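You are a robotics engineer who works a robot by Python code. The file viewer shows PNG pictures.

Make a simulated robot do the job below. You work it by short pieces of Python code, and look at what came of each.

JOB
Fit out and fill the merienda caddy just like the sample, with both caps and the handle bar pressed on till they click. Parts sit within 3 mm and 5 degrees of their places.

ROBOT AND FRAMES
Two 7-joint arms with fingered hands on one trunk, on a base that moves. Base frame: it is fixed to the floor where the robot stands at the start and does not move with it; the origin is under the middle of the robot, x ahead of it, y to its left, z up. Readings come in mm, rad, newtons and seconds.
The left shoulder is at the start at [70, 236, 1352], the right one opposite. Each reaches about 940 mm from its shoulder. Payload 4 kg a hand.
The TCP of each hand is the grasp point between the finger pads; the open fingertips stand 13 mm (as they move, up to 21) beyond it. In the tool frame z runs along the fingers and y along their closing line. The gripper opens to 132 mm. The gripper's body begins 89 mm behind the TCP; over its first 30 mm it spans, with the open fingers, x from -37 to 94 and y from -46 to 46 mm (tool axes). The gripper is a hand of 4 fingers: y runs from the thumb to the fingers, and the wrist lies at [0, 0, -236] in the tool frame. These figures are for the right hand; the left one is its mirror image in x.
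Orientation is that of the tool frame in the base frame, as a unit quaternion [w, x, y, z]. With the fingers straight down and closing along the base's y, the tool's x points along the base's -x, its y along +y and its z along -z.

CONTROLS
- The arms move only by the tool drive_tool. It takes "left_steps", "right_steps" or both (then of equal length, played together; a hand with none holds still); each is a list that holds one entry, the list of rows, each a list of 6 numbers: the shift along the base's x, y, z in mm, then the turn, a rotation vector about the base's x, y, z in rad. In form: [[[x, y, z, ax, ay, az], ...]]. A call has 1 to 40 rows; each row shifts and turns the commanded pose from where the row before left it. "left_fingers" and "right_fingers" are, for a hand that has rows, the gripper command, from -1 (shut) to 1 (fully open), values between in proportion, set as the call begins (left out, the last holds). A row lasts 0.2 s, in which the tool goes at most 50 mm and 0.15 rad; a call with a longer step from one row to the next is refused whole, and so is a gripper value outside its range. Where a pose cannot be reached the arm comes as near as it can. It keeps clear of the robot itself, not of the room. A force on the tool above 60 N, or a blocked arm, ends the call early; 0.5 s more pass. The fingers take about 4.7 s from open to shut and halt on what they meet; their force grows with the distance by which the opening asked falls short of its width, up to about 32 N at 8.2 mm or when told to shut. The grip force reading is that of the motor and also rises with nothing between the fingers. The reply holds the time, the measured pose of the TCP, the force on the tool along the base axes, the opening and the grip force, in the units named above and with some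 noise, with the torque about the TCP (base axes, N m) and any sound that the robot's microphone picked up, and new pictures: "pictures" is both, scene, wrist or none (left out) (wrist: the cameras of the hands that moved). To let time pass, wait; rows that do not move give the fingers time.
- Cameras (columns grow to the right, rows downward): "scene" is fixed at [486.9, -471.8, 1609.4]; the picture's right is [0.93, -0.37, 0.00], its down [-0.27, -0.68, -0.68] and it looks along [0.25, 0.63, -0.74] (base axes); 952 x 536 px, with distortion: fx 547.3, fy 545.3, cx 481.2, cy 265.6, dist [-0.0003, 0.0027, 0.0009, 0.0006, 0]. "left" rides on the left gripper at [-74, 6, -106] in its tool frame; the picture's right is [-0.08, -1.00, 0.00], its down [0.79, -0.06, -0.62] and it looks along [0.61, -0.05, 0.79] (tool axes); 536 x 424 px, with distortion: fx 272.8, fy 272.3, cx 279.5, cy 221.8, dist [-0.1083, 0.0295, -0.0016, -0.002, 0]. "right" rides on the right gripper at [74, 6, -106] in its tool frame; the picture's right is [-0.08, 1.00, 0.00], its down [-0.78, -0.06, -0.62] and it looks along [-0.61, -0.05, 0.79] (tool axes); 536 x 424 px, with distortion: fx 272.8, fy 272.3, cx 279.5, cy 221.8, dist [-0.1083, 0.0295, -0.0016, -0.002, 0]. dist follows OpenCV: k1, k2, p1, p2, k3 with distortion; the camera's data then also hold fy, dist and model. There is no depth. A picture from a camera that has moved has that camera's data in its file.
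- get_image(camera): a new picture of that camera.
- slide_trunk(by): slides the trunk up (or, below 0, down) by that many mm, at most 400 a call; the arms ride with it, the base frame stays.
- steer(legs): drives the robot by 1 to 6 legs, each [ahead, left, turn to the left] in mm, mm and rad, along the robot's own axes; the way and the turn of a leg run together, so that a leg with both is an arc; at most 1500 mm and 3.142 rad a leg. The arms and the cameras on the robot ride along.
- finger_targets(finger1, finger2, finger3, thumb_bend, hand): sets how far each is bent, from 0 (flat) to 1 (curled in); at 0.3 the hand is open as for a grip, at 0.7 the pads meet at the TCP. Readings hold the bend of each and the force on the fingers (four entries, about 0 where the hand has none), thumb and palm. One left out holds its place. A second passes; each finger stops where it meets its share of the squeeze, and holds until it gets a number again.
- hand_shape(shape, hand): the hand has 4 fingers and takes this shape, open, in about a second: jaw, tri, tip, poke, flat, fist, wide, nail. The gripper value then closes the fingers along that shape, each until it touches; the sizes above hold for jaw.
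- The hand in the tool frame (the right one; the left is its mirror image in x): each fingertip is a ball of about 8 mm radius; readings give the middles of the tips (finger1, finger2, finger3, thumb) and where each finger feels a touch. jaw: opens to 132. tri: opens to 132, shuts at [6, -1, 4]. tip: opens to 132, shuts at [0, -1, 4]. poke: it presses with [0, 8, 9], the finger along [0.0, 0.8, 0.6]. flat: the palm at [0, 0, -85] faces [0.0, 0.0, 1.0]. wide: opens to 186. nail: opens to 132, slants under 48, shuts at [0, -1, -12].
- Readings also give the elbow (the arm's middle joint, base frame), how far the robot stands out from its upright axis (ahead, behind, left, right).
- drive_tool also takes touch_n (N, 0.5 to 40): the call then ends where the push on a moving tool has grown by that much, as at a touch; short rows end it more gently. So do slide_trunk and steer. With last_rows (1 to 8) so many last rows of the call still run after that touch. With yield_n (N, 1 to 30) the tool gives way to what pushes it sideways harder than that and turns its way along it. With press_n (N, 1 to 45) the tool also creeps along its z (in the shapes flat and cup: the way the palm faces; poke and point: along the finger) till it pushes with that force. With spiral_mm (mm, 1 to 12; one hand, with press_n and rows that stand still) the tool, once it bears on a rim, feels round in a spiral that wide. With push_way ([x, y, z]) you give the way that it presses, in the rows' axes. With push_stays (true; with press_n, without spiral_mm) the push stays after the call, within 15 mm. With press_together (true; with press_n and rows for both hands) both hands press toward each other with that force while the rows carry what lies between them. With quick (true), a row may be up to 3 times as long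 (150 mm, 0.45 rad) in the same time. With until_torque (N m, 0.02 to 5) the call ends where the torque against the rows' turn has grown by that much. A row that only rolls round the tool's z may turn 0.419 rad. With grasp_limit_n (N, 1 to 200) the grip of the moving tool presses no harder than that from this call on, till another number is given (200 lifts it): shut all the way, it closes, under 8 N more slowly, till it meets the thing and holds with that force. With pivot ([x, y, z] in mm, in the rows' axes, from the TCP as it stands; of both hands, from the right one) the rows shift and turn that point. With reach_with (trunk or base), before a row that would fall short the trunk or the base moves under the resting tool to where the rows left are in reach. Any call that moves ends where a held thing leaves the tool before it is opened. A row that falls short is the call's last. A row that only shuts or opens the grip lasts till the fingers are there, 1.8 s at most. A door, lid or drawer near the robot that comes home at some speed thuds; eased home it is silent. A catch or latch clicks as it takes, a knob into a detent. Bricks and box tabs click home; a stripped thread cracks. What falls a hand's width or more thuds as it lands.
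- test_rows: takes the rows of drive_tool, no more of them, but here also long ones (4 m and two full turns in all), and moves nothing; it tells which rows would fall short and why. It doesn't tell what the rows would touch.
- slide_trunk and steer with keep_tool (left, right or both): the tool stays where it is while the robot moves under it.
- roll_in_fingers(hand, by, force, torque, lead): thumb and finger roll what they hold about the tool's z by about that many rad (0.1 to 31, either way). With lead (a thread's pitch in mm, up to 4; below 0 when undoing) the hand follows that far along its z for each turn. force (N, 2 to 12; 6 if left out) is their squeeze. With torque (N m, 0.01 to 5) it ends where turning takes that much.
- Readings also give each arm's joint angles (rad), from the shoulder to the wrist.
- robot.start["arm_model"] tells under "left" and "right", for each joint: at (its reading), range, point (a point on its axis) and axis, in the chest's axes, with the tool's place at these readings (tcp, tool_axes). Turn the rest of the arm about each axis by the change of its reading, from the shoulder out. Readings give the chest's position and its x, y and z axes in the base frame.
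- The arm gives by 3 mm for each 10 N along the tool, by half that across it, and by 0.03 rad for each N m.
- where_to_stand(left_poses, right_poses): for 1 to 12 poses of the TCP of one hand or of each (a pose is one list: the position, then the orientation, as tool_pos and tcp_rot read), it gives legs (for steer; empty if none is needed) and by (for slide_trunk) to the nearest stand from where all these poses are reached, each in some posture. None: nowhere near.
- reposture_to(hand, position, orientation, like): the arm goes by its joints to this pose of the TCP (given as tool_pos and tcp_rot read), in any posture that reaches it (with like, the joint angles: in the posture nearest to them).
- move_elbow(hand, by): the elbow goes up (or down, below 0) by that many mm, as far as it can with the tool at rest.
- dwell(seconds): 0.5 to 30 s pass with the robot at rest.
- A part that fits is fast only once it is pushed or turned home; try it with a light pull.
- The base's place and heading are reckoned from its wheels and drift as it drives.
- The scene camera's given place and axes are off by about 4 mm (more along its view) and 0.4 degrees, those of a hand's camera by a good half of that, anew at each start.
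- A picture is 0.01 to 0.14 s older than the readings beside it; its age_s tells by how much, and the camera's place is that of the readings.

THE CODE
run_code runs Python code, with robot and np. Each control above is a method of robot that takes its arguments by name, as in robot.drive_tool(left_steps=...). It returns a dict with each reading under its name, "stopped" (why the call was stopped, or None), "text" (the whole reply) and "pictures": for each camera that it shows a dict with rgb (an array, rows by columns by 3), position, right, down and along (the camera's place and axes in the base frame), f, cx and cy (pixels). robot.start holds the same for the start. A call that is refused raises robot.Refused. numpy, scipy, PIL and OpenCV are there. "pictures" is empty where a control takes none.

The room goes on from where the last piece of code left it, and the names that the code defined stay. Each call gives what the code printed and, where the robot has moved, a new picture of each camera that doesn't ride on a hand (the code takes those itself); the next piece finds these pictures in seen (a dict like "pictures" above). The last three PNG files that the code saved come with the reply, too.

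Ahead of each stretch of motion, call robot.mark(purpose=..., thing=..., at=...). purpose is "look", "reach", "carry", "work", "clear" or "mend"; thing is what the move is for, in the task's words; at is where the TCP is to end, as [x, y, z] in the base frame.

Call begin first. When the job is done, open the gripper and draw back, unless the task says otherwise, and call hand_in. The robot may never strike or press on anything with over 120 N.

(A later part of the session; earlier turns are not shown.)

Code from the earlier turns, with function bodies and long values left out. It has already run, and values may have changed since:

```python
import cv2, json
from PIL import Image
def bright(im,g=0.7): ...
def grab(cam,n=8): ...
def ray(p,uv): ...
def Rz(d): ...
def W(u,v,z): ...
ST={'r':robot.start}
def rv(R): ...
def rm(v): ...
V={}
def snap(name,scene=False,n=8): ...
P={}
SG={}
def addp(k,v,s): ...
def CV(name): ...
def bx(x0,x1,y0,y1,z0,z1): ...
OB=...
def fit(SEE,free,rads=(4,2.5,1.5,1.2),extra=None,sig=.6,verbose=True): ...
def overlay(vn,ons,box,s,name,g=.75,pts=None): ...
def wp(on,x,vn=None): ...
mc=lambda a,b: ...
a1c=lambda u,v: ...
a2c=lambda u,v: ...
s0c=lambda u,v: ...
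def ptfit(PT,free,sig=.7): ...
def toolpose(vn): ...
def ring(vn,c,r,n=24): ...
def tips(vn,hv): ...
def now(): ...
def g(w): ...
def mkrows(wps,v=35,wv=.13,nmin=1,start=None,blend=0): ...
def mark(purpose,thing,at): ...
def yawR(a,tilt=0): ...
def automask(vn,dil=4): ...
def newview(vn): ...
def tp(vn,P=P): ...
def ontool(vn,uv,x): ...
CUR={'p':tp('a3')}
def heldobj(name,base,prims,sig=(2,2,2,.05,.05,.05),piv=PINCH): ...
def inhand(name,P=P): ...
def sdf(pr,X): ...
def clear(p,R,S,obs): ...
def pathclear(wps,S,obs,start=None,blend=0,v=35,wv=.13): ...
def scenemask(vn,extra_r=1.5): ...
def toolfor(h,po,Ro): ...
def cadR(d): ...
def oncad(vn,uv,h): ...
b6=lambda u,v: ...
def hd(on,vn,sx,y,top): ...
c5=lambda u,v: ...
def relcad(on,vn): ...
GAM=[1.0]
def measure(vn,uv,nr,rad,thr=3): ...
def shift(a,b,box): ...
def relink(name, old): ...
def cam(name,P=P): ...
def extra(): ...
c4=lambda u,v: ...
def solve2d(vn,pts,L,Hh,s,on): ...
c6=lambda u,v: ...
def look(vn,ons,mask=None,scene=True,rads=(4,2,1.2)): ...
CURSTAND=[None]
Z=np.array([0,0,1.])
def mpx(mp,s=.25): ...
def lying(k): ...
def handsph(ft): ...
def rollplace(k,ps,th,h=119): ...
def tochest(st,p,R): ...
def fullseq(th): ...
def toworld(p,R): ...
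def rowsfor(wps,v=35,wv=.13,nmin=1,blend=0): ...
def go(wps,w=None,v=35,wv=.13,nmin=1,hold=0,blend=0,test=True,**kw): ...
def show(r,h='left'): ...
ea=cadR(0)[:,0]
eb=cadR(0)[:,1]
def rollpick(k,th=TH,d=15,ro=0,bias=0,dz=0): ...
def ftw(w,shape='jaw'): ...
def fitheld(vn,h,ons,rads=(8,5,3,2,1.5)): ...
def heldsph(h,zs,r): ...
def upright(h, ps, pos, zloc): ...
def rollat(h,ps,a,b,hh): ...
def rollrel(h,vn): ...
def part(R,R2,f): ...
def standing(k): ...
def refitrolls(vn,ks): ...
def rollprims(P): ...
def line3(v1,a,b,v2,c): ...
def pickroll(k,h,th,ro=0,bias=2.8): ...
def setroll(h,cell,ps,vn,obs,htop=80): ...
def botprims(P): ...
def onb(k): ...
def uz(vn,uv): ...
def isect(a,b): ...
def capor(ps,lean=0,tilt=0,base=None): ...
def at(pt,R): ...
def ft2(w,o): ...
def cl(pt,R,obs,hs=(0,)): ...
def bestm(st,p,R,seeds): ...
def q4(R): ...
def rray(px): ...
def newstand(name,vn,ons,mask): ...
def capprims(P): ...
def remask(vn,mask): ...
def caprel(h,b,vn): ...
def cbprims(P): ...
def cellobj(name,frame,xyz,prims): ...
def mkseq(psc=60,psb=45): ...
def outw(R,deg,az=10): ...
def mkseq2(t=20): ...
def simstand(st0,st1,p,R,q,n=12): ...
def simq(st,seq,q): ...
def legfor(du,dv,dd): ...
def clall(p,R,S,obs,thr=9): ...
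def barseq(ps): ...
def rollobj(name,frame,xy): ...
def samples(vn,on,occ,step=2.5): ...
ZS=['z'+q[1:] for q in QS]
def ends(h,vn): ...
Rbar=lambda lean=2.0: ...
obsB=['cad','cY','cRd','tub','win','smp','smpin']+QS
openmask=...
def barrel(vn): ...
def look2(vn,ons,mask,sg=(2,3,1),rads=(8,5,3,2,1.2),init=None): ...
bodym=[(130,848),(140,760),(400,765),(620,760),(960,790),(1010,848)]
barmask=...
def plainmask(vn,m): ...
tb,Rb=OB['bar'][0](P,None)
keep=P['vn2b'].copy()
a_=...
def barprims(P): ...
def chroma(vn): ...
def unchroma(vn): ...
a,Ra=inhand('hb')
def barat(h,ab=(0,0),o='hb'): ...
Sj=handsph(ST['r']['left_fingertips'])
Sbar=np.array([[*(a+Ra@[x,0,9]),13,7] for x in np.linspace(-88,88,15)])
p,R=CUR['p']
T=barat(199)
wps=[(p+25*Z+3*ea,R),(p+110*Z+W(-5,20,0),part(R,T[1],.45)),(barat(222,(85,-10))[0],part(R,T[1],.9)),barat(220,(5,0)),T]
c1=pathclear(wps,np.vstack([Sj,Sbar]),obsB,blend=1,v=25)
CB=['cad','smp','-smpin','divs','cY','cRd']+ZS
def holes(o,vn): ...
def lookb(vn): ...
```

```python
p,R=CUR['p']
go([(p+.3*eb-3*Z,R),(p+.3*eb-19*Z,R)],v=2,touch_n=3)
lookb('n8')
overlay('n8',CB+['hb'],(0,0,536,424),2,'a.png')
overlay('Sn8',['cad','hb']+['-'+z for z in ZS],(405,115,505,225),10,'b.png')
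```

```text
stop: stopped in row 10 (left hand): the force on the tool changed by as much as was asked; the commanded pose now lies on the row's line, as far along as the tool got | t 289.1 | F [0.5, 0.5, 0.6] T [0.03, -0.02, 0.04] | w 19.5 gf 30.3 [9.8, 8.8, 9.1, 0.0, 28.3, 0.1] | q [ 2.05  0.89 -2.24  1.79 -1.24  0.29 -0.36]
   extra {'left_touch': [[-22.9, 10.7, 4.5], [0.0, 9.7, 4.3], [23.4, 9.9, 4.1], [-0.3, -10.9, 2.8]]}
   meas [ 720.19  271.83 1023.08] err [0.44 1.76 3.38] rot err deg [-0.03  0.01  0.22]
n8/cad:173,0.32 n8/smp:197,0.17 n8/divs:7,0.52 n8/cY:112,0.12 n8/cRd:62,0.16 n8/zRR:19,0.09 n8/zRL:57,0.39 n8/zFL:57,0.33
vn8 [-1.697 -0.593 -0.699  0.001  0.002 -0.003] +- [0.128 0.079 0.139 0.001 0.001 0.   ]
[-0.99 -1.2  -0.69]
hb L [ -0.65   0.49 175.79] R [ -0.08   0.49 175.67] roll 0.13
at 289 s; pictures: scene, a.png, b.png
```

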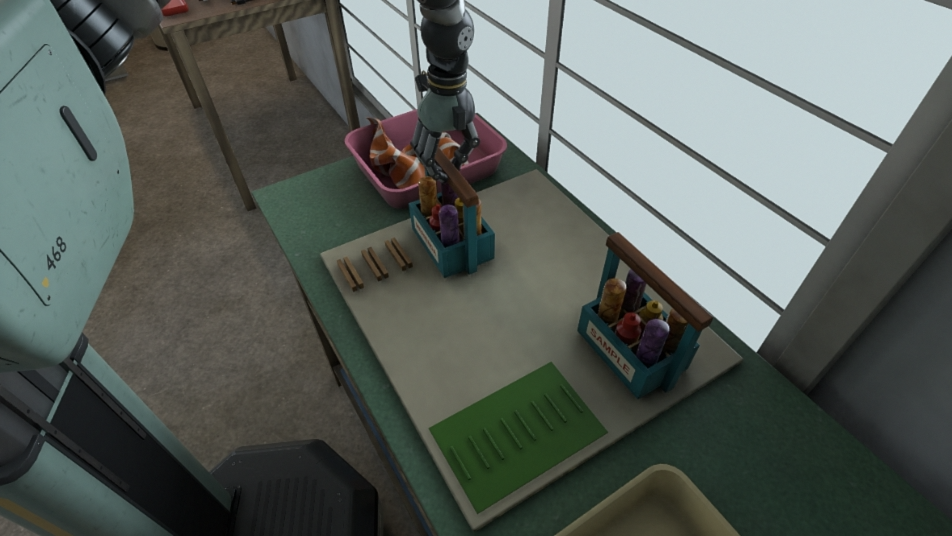

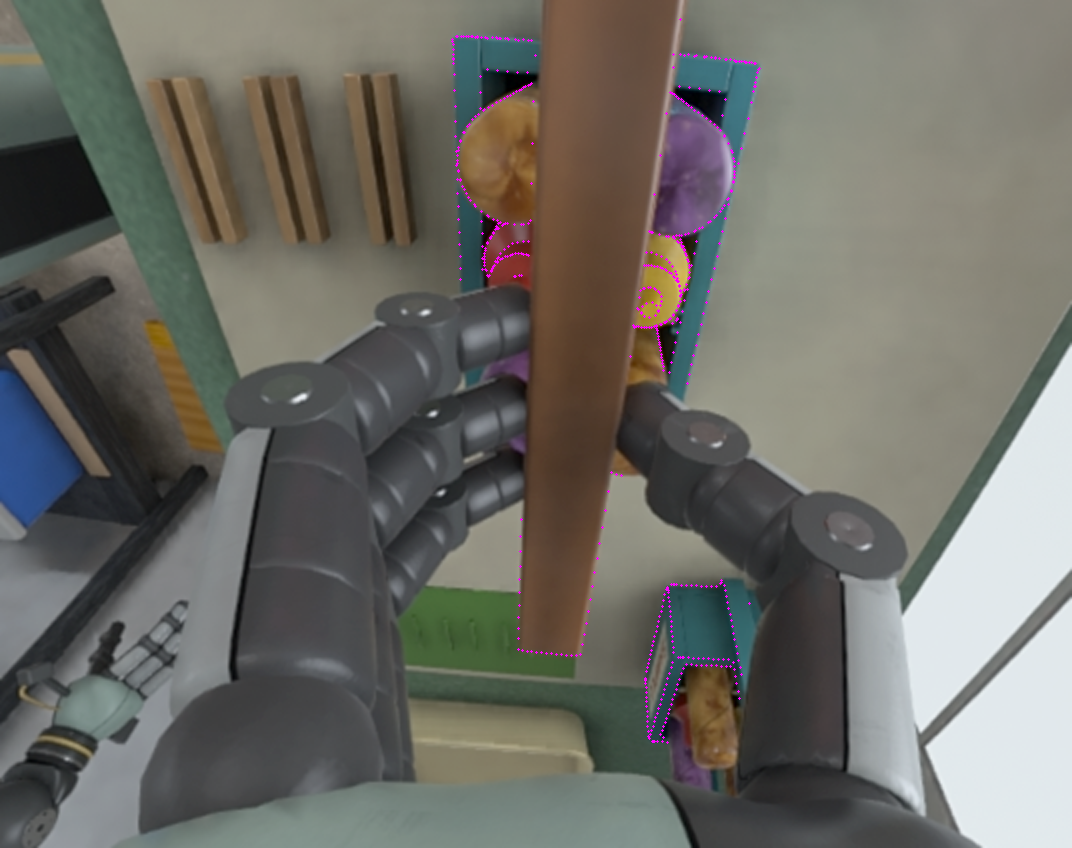

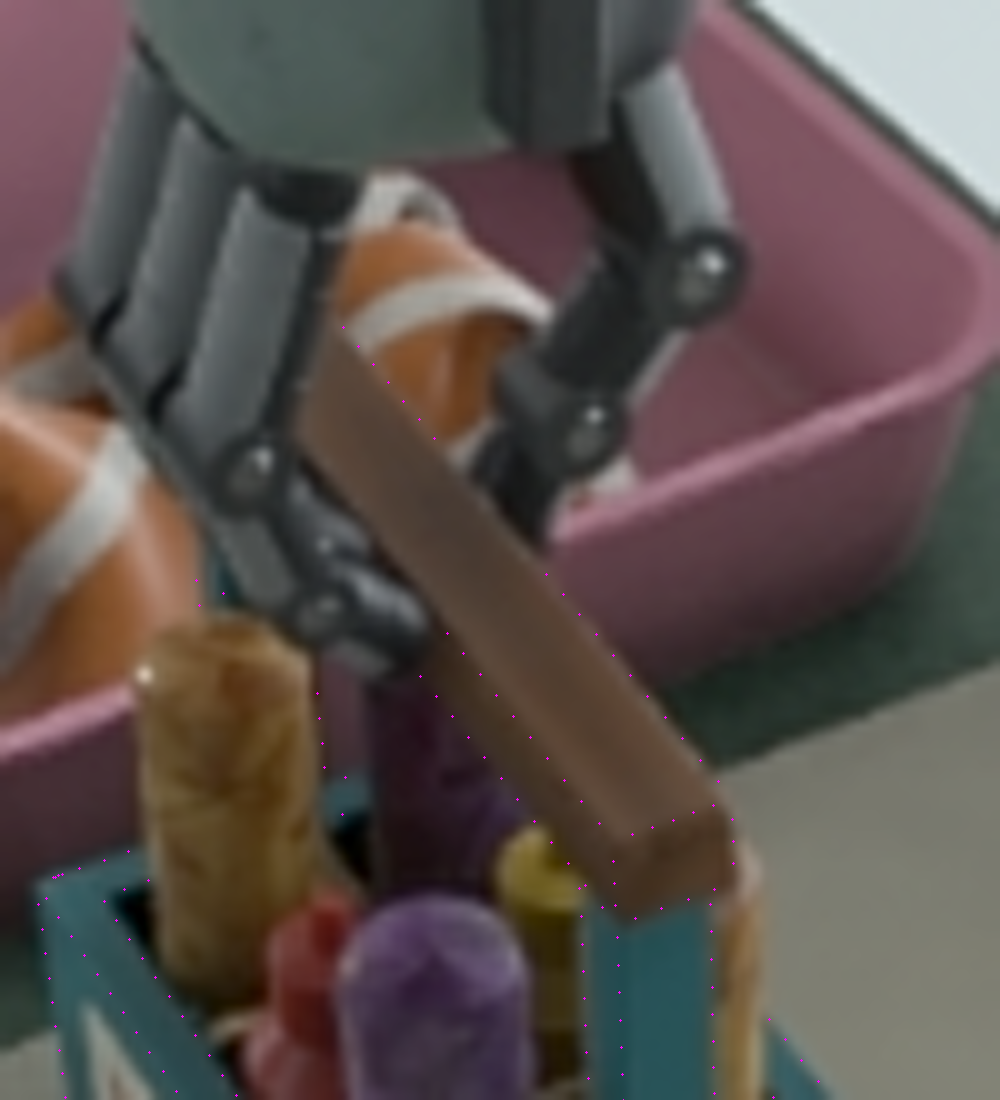

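```python
p,R=CUR['p'];pn8=(p.copy(),R.copy())
mark('work','handle bar',p-2*Z)
r=go([(p-8*Z,R)],v=1.2,touch_n=28)
cmd=CUR['p'];lookb('n9');CUR['p']=cmd;print(tp('n9')[0]-pn8[0])
def refit(name,vn):
    relink(name,'hb');SG[name]=np.array([.3,1,3,.02,.01,.01]);m0=V[vn]['mask'].copy();V[vn]['mask'][45:245]=True;chroma(vn)
    fit({vn:[name],'S'+vn:[name]},[name],rads=(5,3,2,1.2));unchroma(vn);V[vn]['mask']=m0;holes(name,vn)
refit('hb8','n8');refit('hb9','n9')
overlay('n9',CB+['hb9'],(0,0,536,424),2,'a.png')
overlay('Sn9',['cad','hb9']+['-'+z for z in ZS],(405,115,505,225),10,'b.png')
```

```text
stop:  | t 290.8 | F [1.6, 2.9, 12.9] T [0.06, -0.01, -0.03] | w 19.7 gf 30.3 [10.4, 9.2, 9.9, 0.1, 31.3, 0.1] | q [ 2.04  0.89 -2.24  1.79 -1.24  0.28 -0.36]
   extra {'left_touch': [[-23.1, 11.9, 4.4], [0.0, 10.8, 3.4], [23.3, 10.0, 3.9], [0.0, -11.8, 3.0]], 'heard': 'snap'}
   meas [ 720.06  271.49 1021.25] err [0.86 0.86 6.86] rot err deg [-0.14 -0.33  0.18]
n9/cad:177,0.26 n9/smp:203,0.14 n9/divs:6,0.71 n9/cY:106,0.17 n9/cRd:58,0.13 n9/zRR:18,0.08 n9/zRL:58,0.42 n9/zFL:60,0.42
vn9 [-1.031 -0.267 -0.245  0.001  0.002 -0.003] +- [0.129 0.077 0.135 0.001 0.001 0.   ]
[0.29 0.35 6.1 ]
hb L [ -0.31   0.79 173.76] R [  0.35   0.79 173.91] roll -0.1
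[ 0.29  0.35 -1.9 ]
n8/hb8:40,0.29 Sn8/hb8:53,0.35
hb8 [ 0.251 -0.373  0.822 -0.003  0.01   0.004] +- [0.255 0.128 0.448 0.015 0.005 0.001]
hb8 L [ -0.06   0.13 174.14] R [ -0.13   0.14 175.66] roll 0.33
n9/hb9:40,0.26 Sn9/hb9:52,0.36
hb9 [ 0.24  -0.47   0.181 -0.005  0.006  0.004] +- [0.247 0.122 0.437 0.015 0.005 0.001]
hb9 L [  0.42   0.47 173.01] R [  0.4    0.47 174.26] roll 0.21
at 291 s; pictures: scene, a.png, b.png
```

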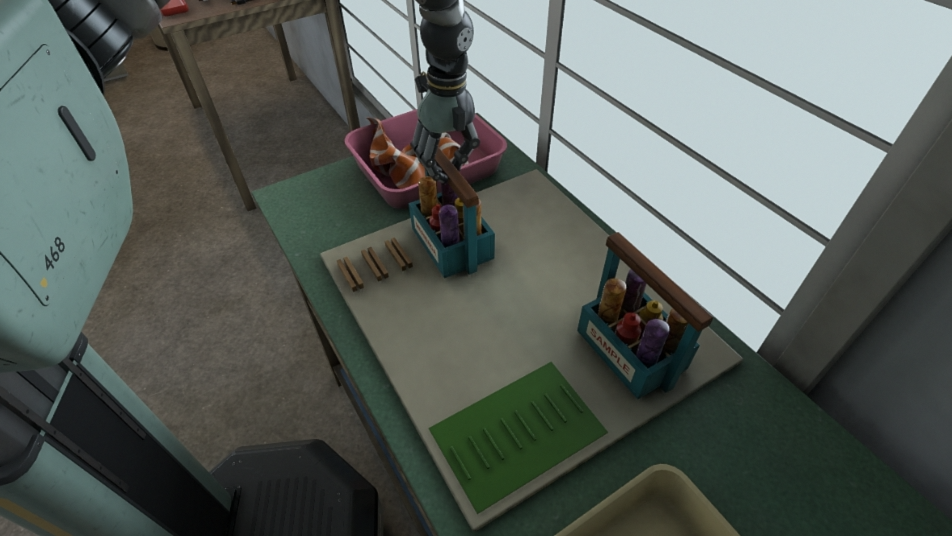

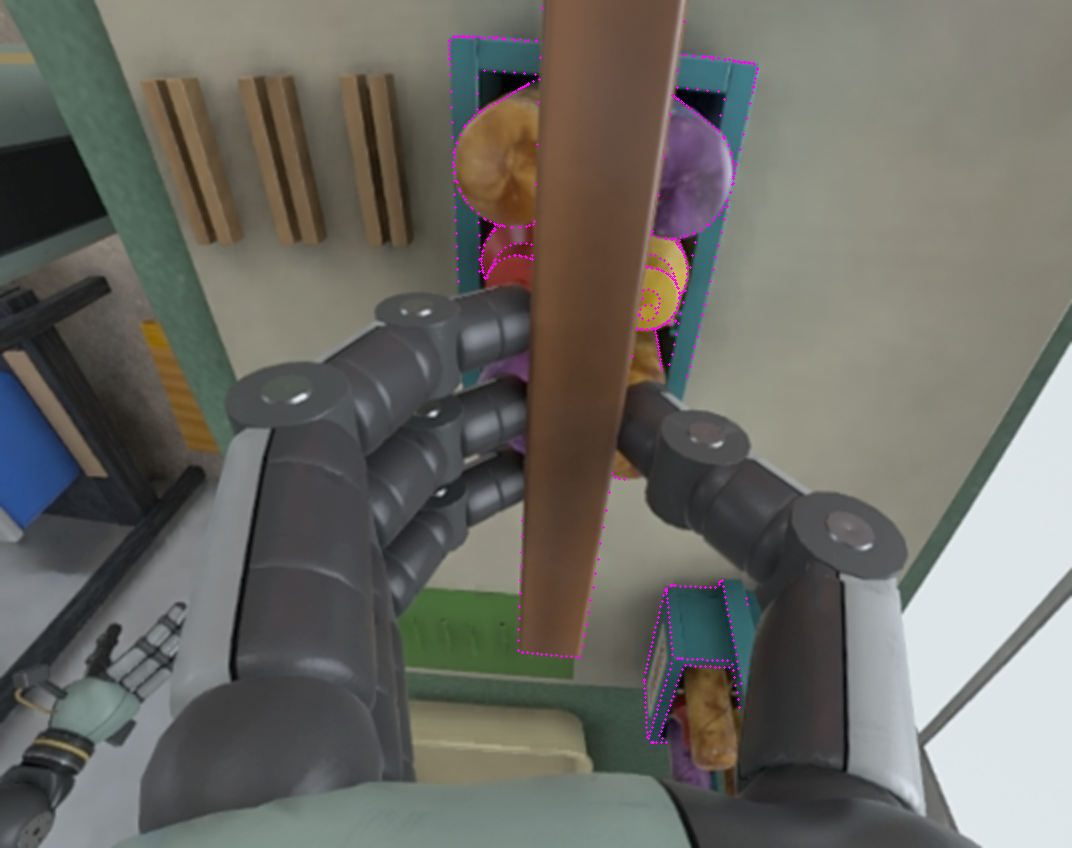

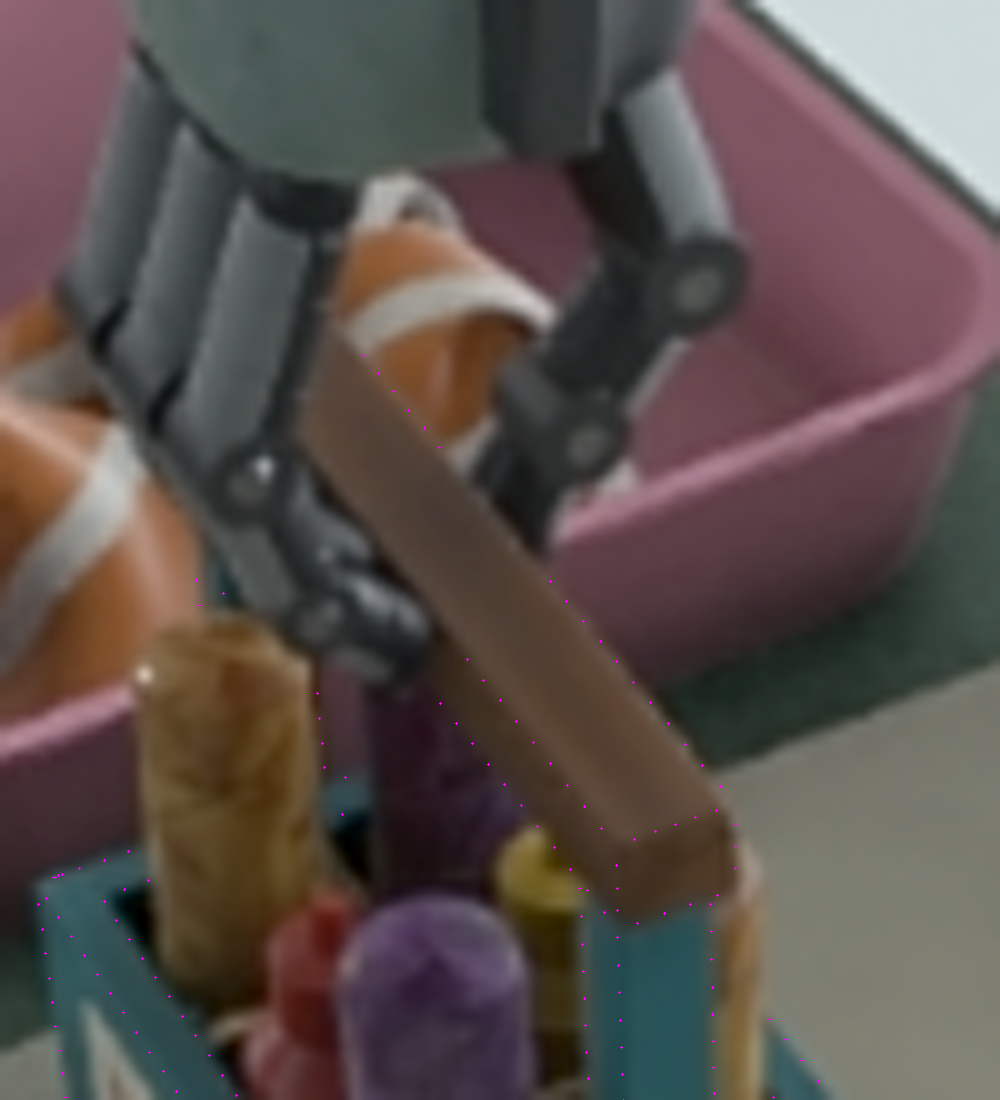

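```python
p,R=CUR['p']
r=go([(p-5.5*Z,R)],v=1.4,touch_n=16)
p,R=CUR['p'];print(p-pn8[0])
assert not r['stopped']
r=go([(pn8[0]-1.5*Z,R)],v=3,hold=3)
cmd=CUR['p'];lookb('n10');CUR['p']=cmd;print(tp('n10')[0]-pn8[0]);refit('hb10','n10')
```

```text
stop:  | t 291.8 | F [0.6, 5.0, 23.5] T [-0.02, 0.1, 0.0] | w 21.3 gf 30.4 [10.8, 10.7, 10.8, 0.0, 33.7, 0.0] | q [ 2.04  0.89 -2.24  1.79 -1.24  0.28 -0.36]
   extra {'left_touch': [[-22.9, 11.2, 4.2], [-0.6, 11.0, 3.8], [23.0, 9.6, 4.6], [0.1, -11.9, 1.5]]}
   meas [ 719.94  271.95 1020.39] err [ 0.74  1.32 11.5 ] rot err deg [-0.18 -0.55  0.15]
[  0.    0.  -13.5]
stop:  | t 293.3 | F [2.8, -0.3, -2.7] T [0.02, 0.03, 0.02] | w 21.3 gf 30.2 [9.2, 9.3, 9.3, 0.1, 29.4, 0.0] | q [ 2.05  0.89 -2.23  1.8  -1.25  0.28 -0.36]
   extra {'left_mean force': [1.39, -0.05, -2.55], 'left_touch': [[-22.7, 11.3, 3.7], [-0.6, 11.2, 3.8], [23.3, 9.5, 3.8], [0.6, -10.8, 2.1]]}
   meas [ 720.06  271.79 1020.64] err [ 0.86  1.16 -0.25] rot err deg [-0.2  -0.22  0.26]
n10/cad:175,0.19 n10/smp:197,0.20 n10/divs:7,0.58 n10/cY:109,0.17 n10/cRd:58,0.14 n10/zRR:19,0.12 n10/zRL:59,0.37 n10/zFL:59,0.25
vn10 [-0.852 -0.794  0.421  0.002  0.002 -0.004] +- [0.119 0.076 0.13  0.001 0.001 0.   ]
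[ 0.27  0.42 -0.46]
hb L [ -0.32   0.86 173.71] R [  0.26   0.86 173.83] roll 0.05
[ 0.27  0.42 -1.96]
n10/hb10:40,0.20 Sn10/hb10:52,0.24
hb10 [ 0.25  -0.276  0.348 -0.007  0.01   0.005] +- [0.25  0.12  0.434 0.014 0.005 0.001]
hb10 L [  0.21   0.49 172.51] R [  0.07   0.5  174.34] roll 0.44
at 293 s; pictures: scene
```

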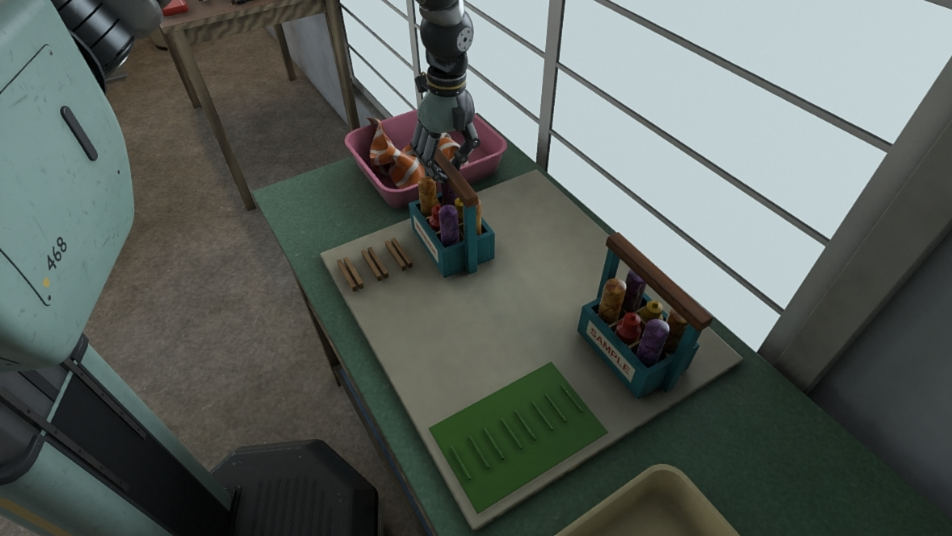

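```python
p,R=tp('n10');CUR['p']=(p,R)
end=(wp('cad',[-110,-10,300]),outw(capor(60,base=cadR(0)),25))
mark('clear','handle bar',end[0])
r=go([],w=48,hold=2)
assert max(r['left_finger forces'])<1
wps=[(p+40*Z,R),(p+70*Z-35*ea,part(R,end[1],.4)),end]
OB['myb']=(lambda P,vn:(wp('cad',P['myb'][:3]),cadR(-90)@rm(P['myb'][3:])),barprims);addp('myb',[0,0,173.7,0,0,0],[2,2,2,.02,.02,.02])
c1=pathclear(wps,handsph(r['left_fingertips']),obsB+['myb'],blend=1,v=18);print(c1);assert c1[0]>6
go(wps,w=100,blend=1,v=18,wv=.1)
snap('z1',True);newview('z1');V['z1']['stand']=CURSTAND[0];scenemask('z1')
overlay('z1',[],(0,0,536,424),2,'a.png')
overlay('Sz1',[],(380,120,760,410),4,'b.png')
```

```text
stop:  | t 294.9 | F [0.5, -0.6, 1.3] T [0.03, -0.04, 0.01] | w 48.3 gf 0.0 [0.1, 0.0, 0.0, 0.0, 0.0, 0.0] | q [ 2.05  0.89 -2.23  1.8  -1.25  0.28 -0.36]
   extra {'left_mean force': [0.66, -0.11, -0.94]}
   meas [ 718.08  272.44 1022.37] err [-1.39  1.39  1.94] rot err deg [-0.02 -0.22  0.24]
(11.1, 'f1', 'myb', 0, 0)
10 left hand would fall short: row 10 (row 10: joint 4, 5 at its end (1 is at the shoulder); short by 19.0 mm and 0.087 rad; the last pose is in reach with the trunk moved by -150.0 mm; with reach_with the robot looks for a place from which the rows are in reach)
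left fingertips at the last pose, as now bent (base frame): [[593.0, 282.0, 1122.0], [584.0, 262.0, 1117.0], [576.0, 241.0, 1111.0], [638.0, 234.0, 1142.0]]
Traceback (most recent call last):
  File "code163", line 9, in <module>
    go(wps,w=100,blend=1,v=18,wv=.1)
    ~~^^^^^^^^^^^^^^^^^^^^^^^^^^^^^^
  File "code57", line 12, in go
    if not tx.startswith('every row'): print(len(rows),tx); raise RuntimeError('out of reach')
                                                            ^^^^^^^^^^^^^^^^^^^^^^^^^^^^^^^^^^
RuntimeError: out of reach
at 295 s; pictures: scene
```

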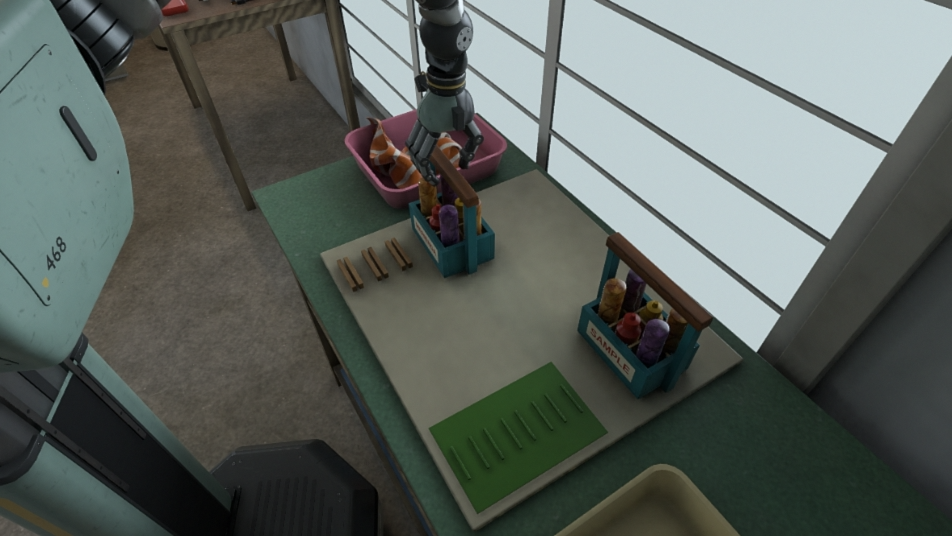

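```python
p,R=CUR['p']
for ab,t in [((-30,25),15),((-15,25),15),((0,25),20)]:
    end=(wp('cad',[*ab,295]),outw(R,t));wps=[(p+40*Z,R),end]
    tx=robot.test_rows(left_steps=[rowsfor(wps,v=12,blend=1)])['text'];print(ab,tx[:120])
    if tx.startswith('every row'):break
c1=pathclear(wps,handsph(r['left_fingertips']),obsB+['myb'],blend=1,v=12);print(c1);assert c1[0]>6
mark('clear','handle bar',end[0])
go(wps,w=132,blend=1,v=12)
snap('z1',True);newview('z1');V['z1']['stand']=CURSTAND[0];scenemask('z1')
overlay('z1',[],(0,0,536,424),2,'a.png')
overlay('Sz1',[],(380,120,760,410),4,'b.png')
```

```text
(-30, 25) every row is in reach
left fingertips at the last pose, as now bent (base frame): [[653.0, 312.0, 1117.0], [654.0, 289.0
(11.1, 'f1', 'myb', 0, 0)
stop:  | t 297.4 | F [1.5, -0.8, 0.4] T [0.0, 0.02, 0.03] | w 132.1 gf 0.1 [0.0, 0.0, 0.1, 0.0, 0.0, 0.1] | q [ 2.41  1.03 -2.24  2.17 -1.4   0.17 -0.16]
   meas [ 686.57  289.41 1127.73] err [-0.27 -0.58  1.29] rot err deg [ 0.06 -0.13  0.06]
at 297 s; pictures: scene, a.png, b.png
```

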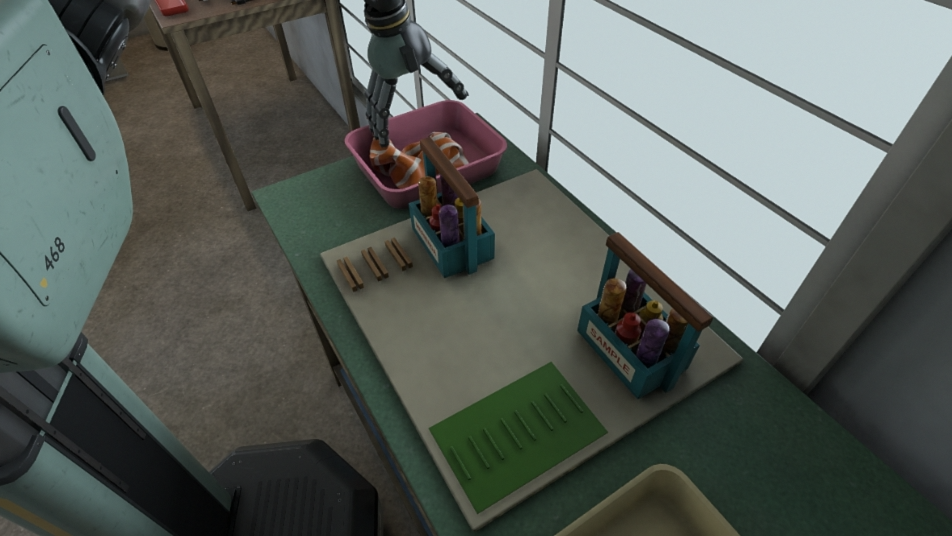

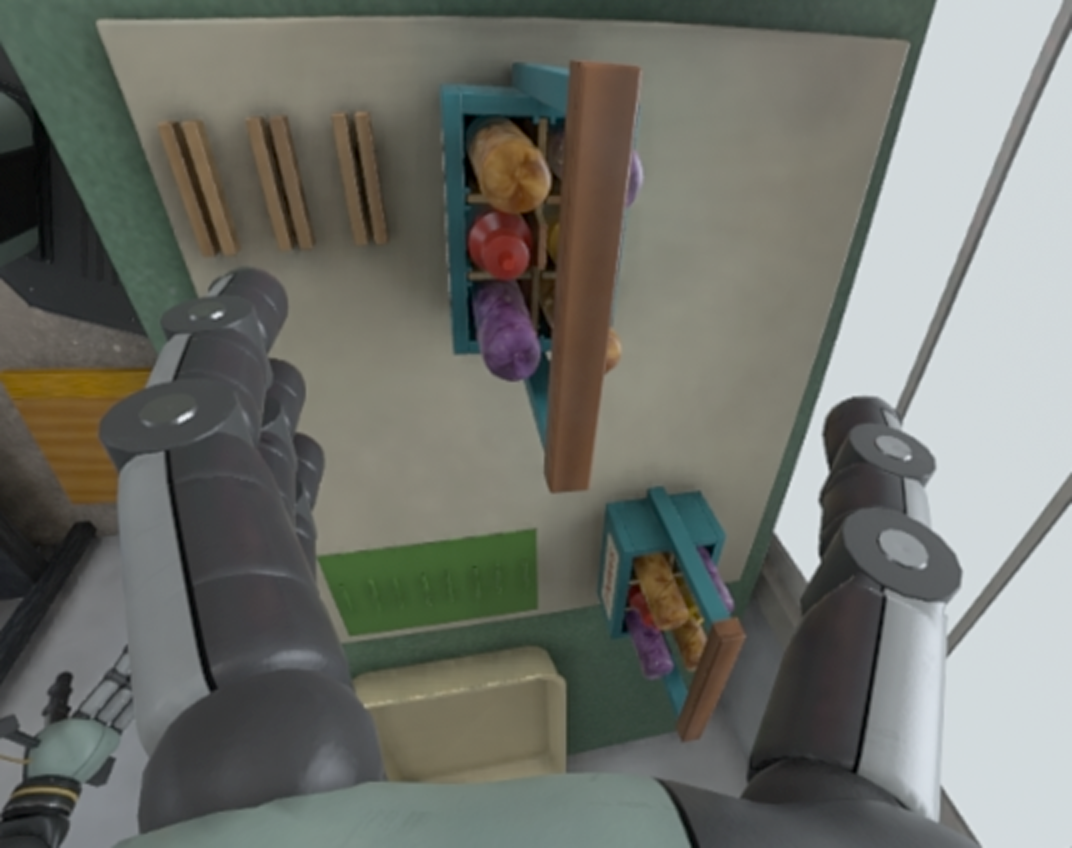

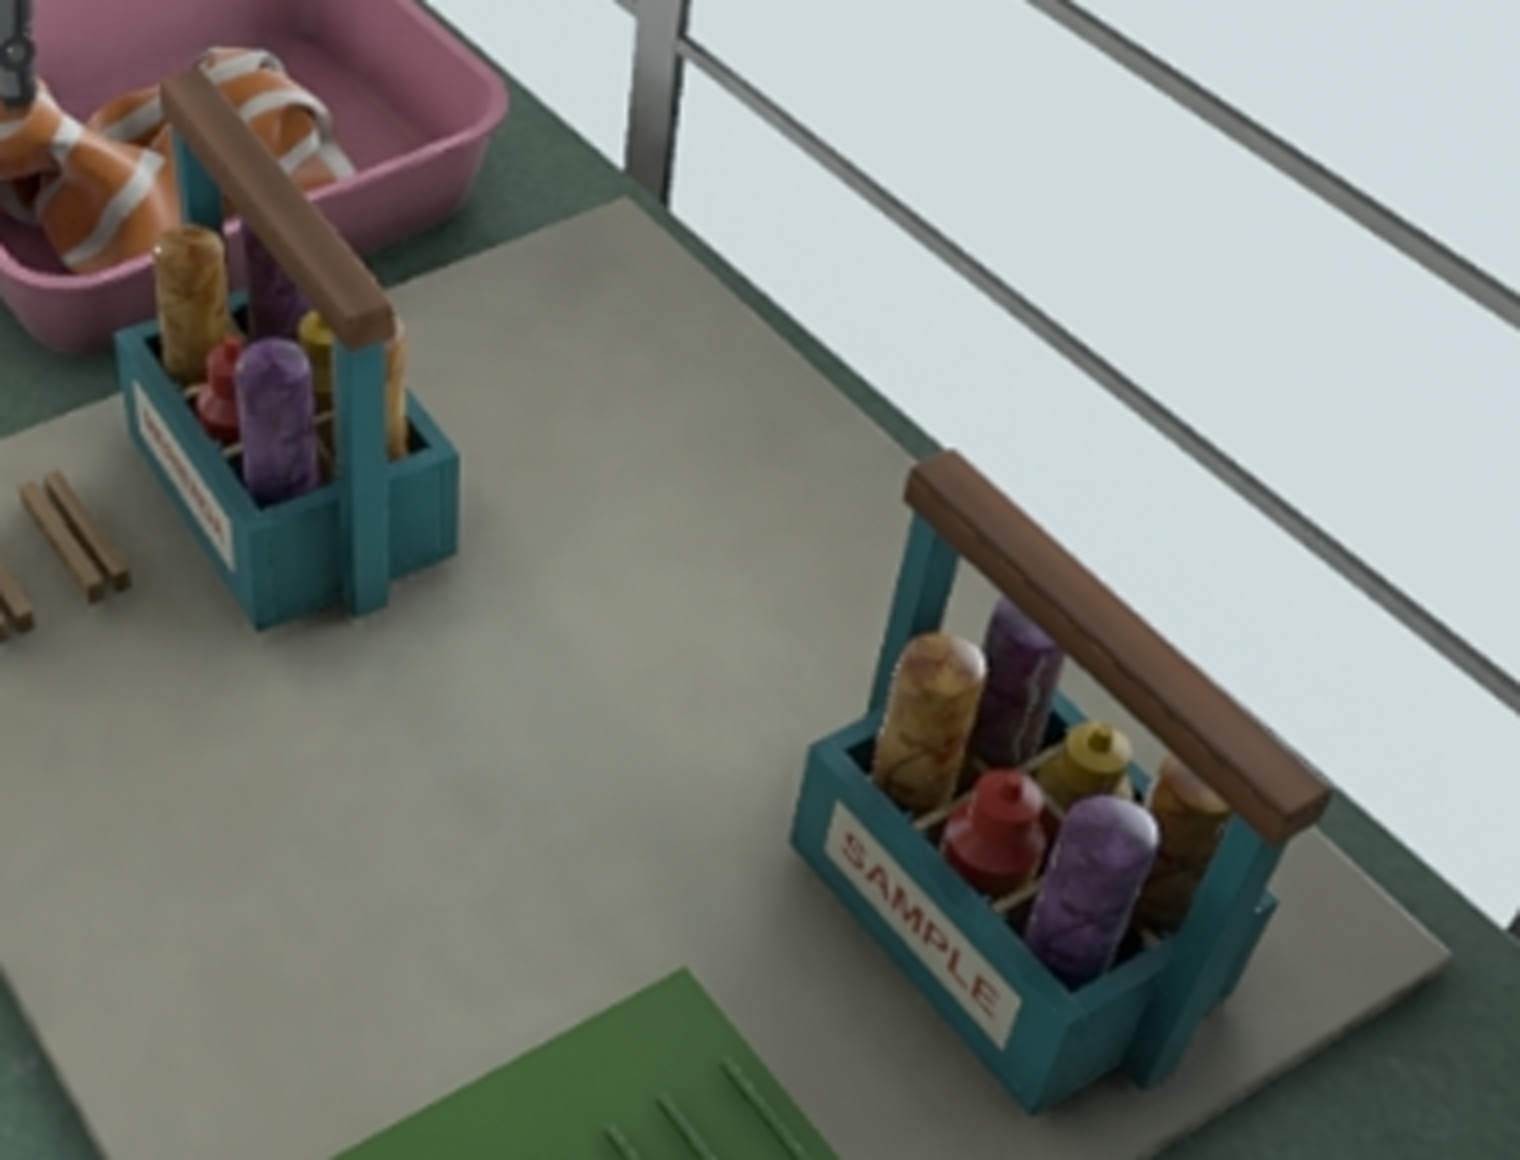

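```python
plainmask('z1',openmask+[bodym])
fit({'z1':CB+['-myb']},['vz1'],rads=(6,4,2,1.2))
c0=P['cad'].copy()
fit({'z1':CB+['myb'],'Sz1':['cad','myb','cY','cRd']+ZS,'n10':CB+['-hb']},['vz1','vn10','cad','myb','cY','cRd']+ZS,rads=(2,1.5,1.2))
print('caddy moved',P['cad']-c0);holes('myb',None)
for n_,nom in [('cY',(23.1,0)),('cRd',(-23.1,0)),('zRR',(23.1,-46.2)),('zFR',(-23.1,-46.2)),('zRL',(23.1,46.2)),('zFL',(-23.1,46.2))]:print(n_,round(np.linalg.norm(P[n_][:2]-nom),1))
OB['sb3']=(lambda P,vn:(wp('smp',P['sb3']),OB['smp'][0](P,vn)[1]@Rz(90)),barprims);addp('sb3',[0,0,173.7],[2,2,2])
fit({v:['sb3','-smp'] for v in ('z1','Sz1','r17','h1v')},['sb3'],rads=(2,1.2))
overlay('z1',CB+['myb'],(200,15,380,260),4.5,'a.png')
d=np.abs(V['Sz1']['rgb'].astype(float)-V['S0']['rgb']).max(2);Image.fromarray(np.clip(d*4,0,255).astype(np.uint8)).save('c.png')
```

```text
z1/cad:299,0.25 z1/smp:293,0.18 z1/divs:103,0.16 z1/cY:19,0.17 z1/cRd:151,0.23 z1/zRR:30,0.27 z1/zFR:77,0.25 z1/zRL:30,0.25 z1/zFL:75,0.23
vz1 [-0.022 -0.832  0.584  0.001  0.001 -0.001] +- [0.199 0.173 0.252 0.001 0.001 0.   ]
z1/cad:300,0.27 z1/smp:292,0.19 z1/divs:100,0.16 z1/cY:17,0.17 z1/cRd:154,0.22 z1/zRR:31,0.19 z1/zFR:77,0.25 z1/zRL:33,0.21 z1/zFL:75,0.23 z1/myb:121,0.25 Sz1/cad:356,0.16 Sz1/myb:112,0.30 Sz1/cY:32,0.07 Sz1/cRd:63,0.21 Sz1/zRR:46,0.12 Sz1/zFR:52,0.17 Sz1/zRL:21,0.29 Sz1/zFL:46,0.21 n10/cad:174,0.17 n10/smp:198,0.21 n10/divs:7,0.55 n10/cY:107,0.18 n10/cRd:58,0.15 n10/zRR:19,0.10 n10/zRL:59,0.36 n10/zFL:59,0.30
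vz1 [ 0.425 -0.683  0.888  0.002  0.002 -0.002] +- [0.204 0.264 0.269 0.001 0.001 0.   ]
vn10 [-0.563 -0.707  0.489  0.002  0.002 -0.005] +- [0.175 0.206 0.194 0.001 0.001 0.001]
cad [719.624 268.511   0.107] +- [0.088 0.154 0.001]
myb [  0.169  -0.033 173.638   0.006  -0.005   0.005] +- [0.249 0.141 0.505 0.012 0.005 0.002]
cY [24.161 -0.779 12.941] +- [0.123 0.159 0.328]
cRd [-23.556  -0.903  12.966] +- [0.094 0.128 0.306]
zRR [ 23.186 -45.834  16.568 136.418] +- [0.145 0.324 0.129 0.543]
zFR [-23.323 -45.594  16.464 136.027] +- [0.13  0.269 0.117 0.464]
zRL [ 22.681  47.425  16.813 134.36 ] +- [0.248 0.216 0.145 1.018]
zFL [-22.984  46.613  16.5   135.476] +- [0.112 0.128 0.101 0.524]
caddy moved [ 0.25  0.11 -0.  ]
myb L [ -0.21  -0.03 173.18] R [  0.55  -0.03 174.1 ] roll -0.33
cY 1.3
cRd 1.0
zRR 0.4
zFR 0.6
zRL 1.3
zFL 0.4
z1/sb3:88,0.19 Sz1/sb3:113,0.38 r17/sb3:60,0.49 h1v/sb3:123,0.24
sb3 [  0.244   0.083 173.973] +- [0.154 0.193 0.186]
at 297 s; pictures: a.png, c.png
```

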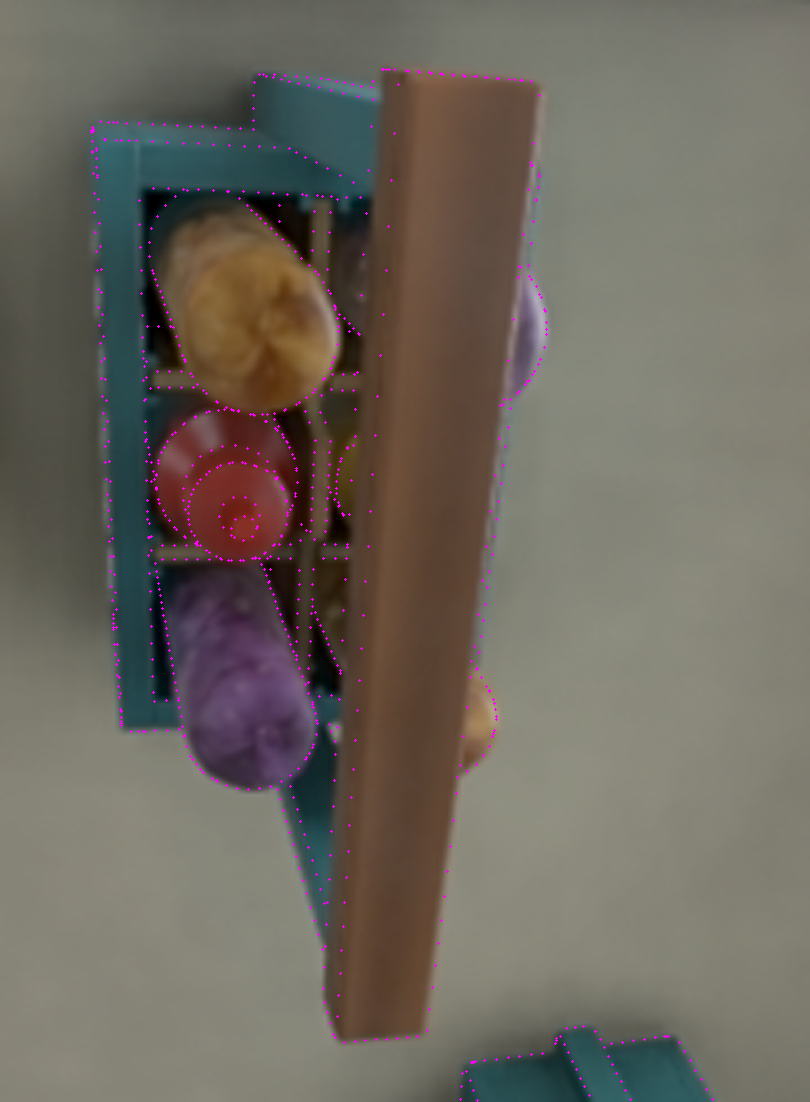

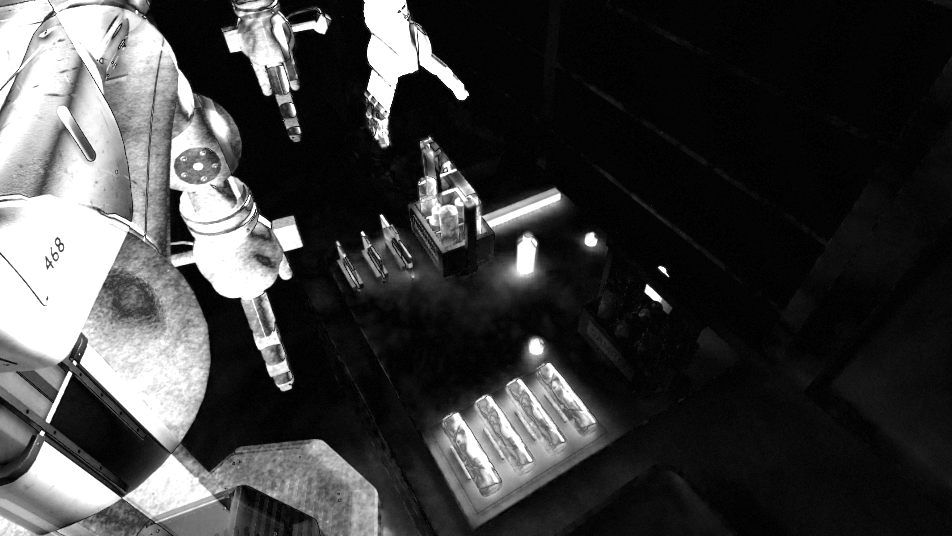

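```python
mark('clear','merienda caddy',CUR['p'][0]+W(-130,0,0))
r=show(robot.steer(legs=[legfor(-130,0,0)]))
s=grab('scene',6);print(np.abs(s['rgb'].astype(float)-V['Sz1']['rgb'])[170:280,405:500].max())
Image.fromarray(cv2.resize(bright(s['rgb'],.75)[120:410,380:760],None,fx=3,fy=3,interpolation=cv2.INTER_CUBIC)).save('a.png')
```

```text
stop:  | t 299.3 | F [0.0, 0.5, 0.1] T [0.02, -0.01, 0.01] | w 132.1 gf 0.0 [0.0, 0.1, 0.1, 0.1, 0.0, 0.0] | q [ 2.4   1.03 -2.24  2.17 -1.4   0.17 -0.16]
8.0
at 299 s; pictures: scene, a.png
```

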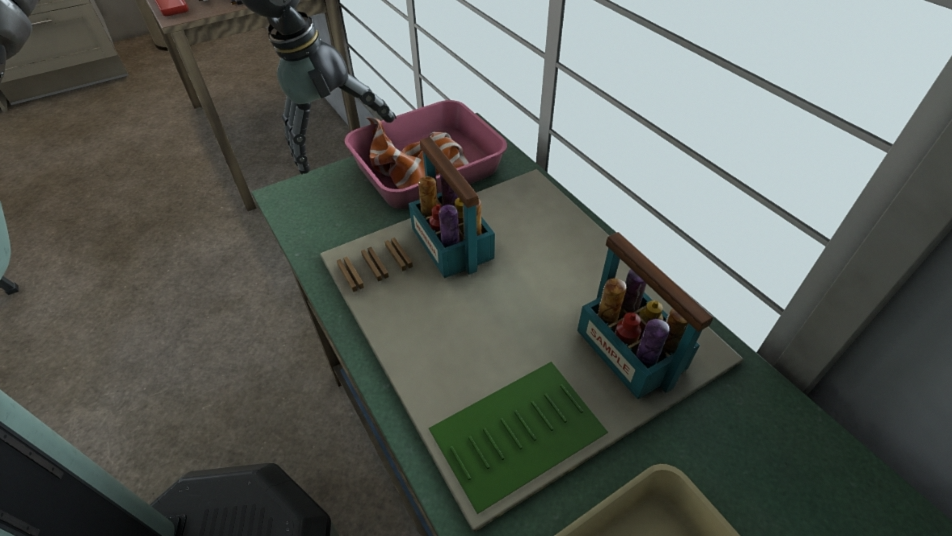

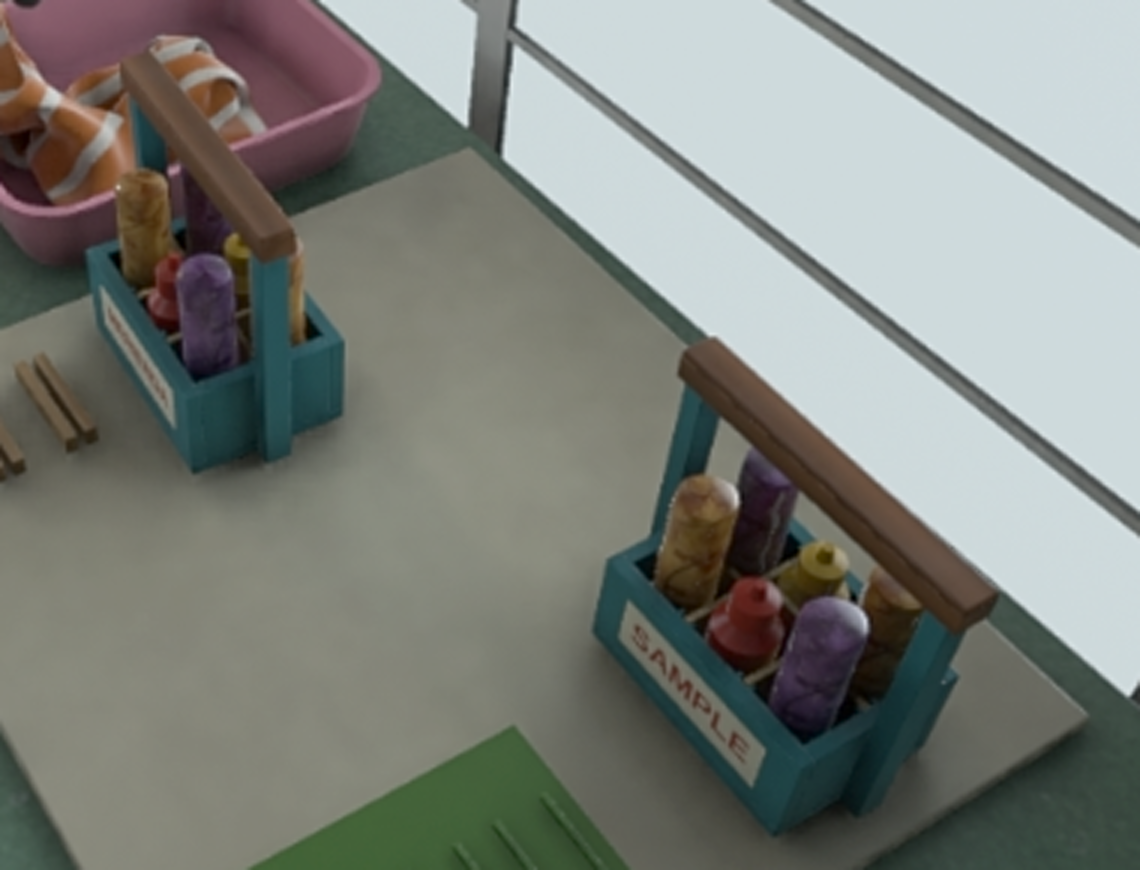

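Request:
hand_in()

```text
Handed in.
```

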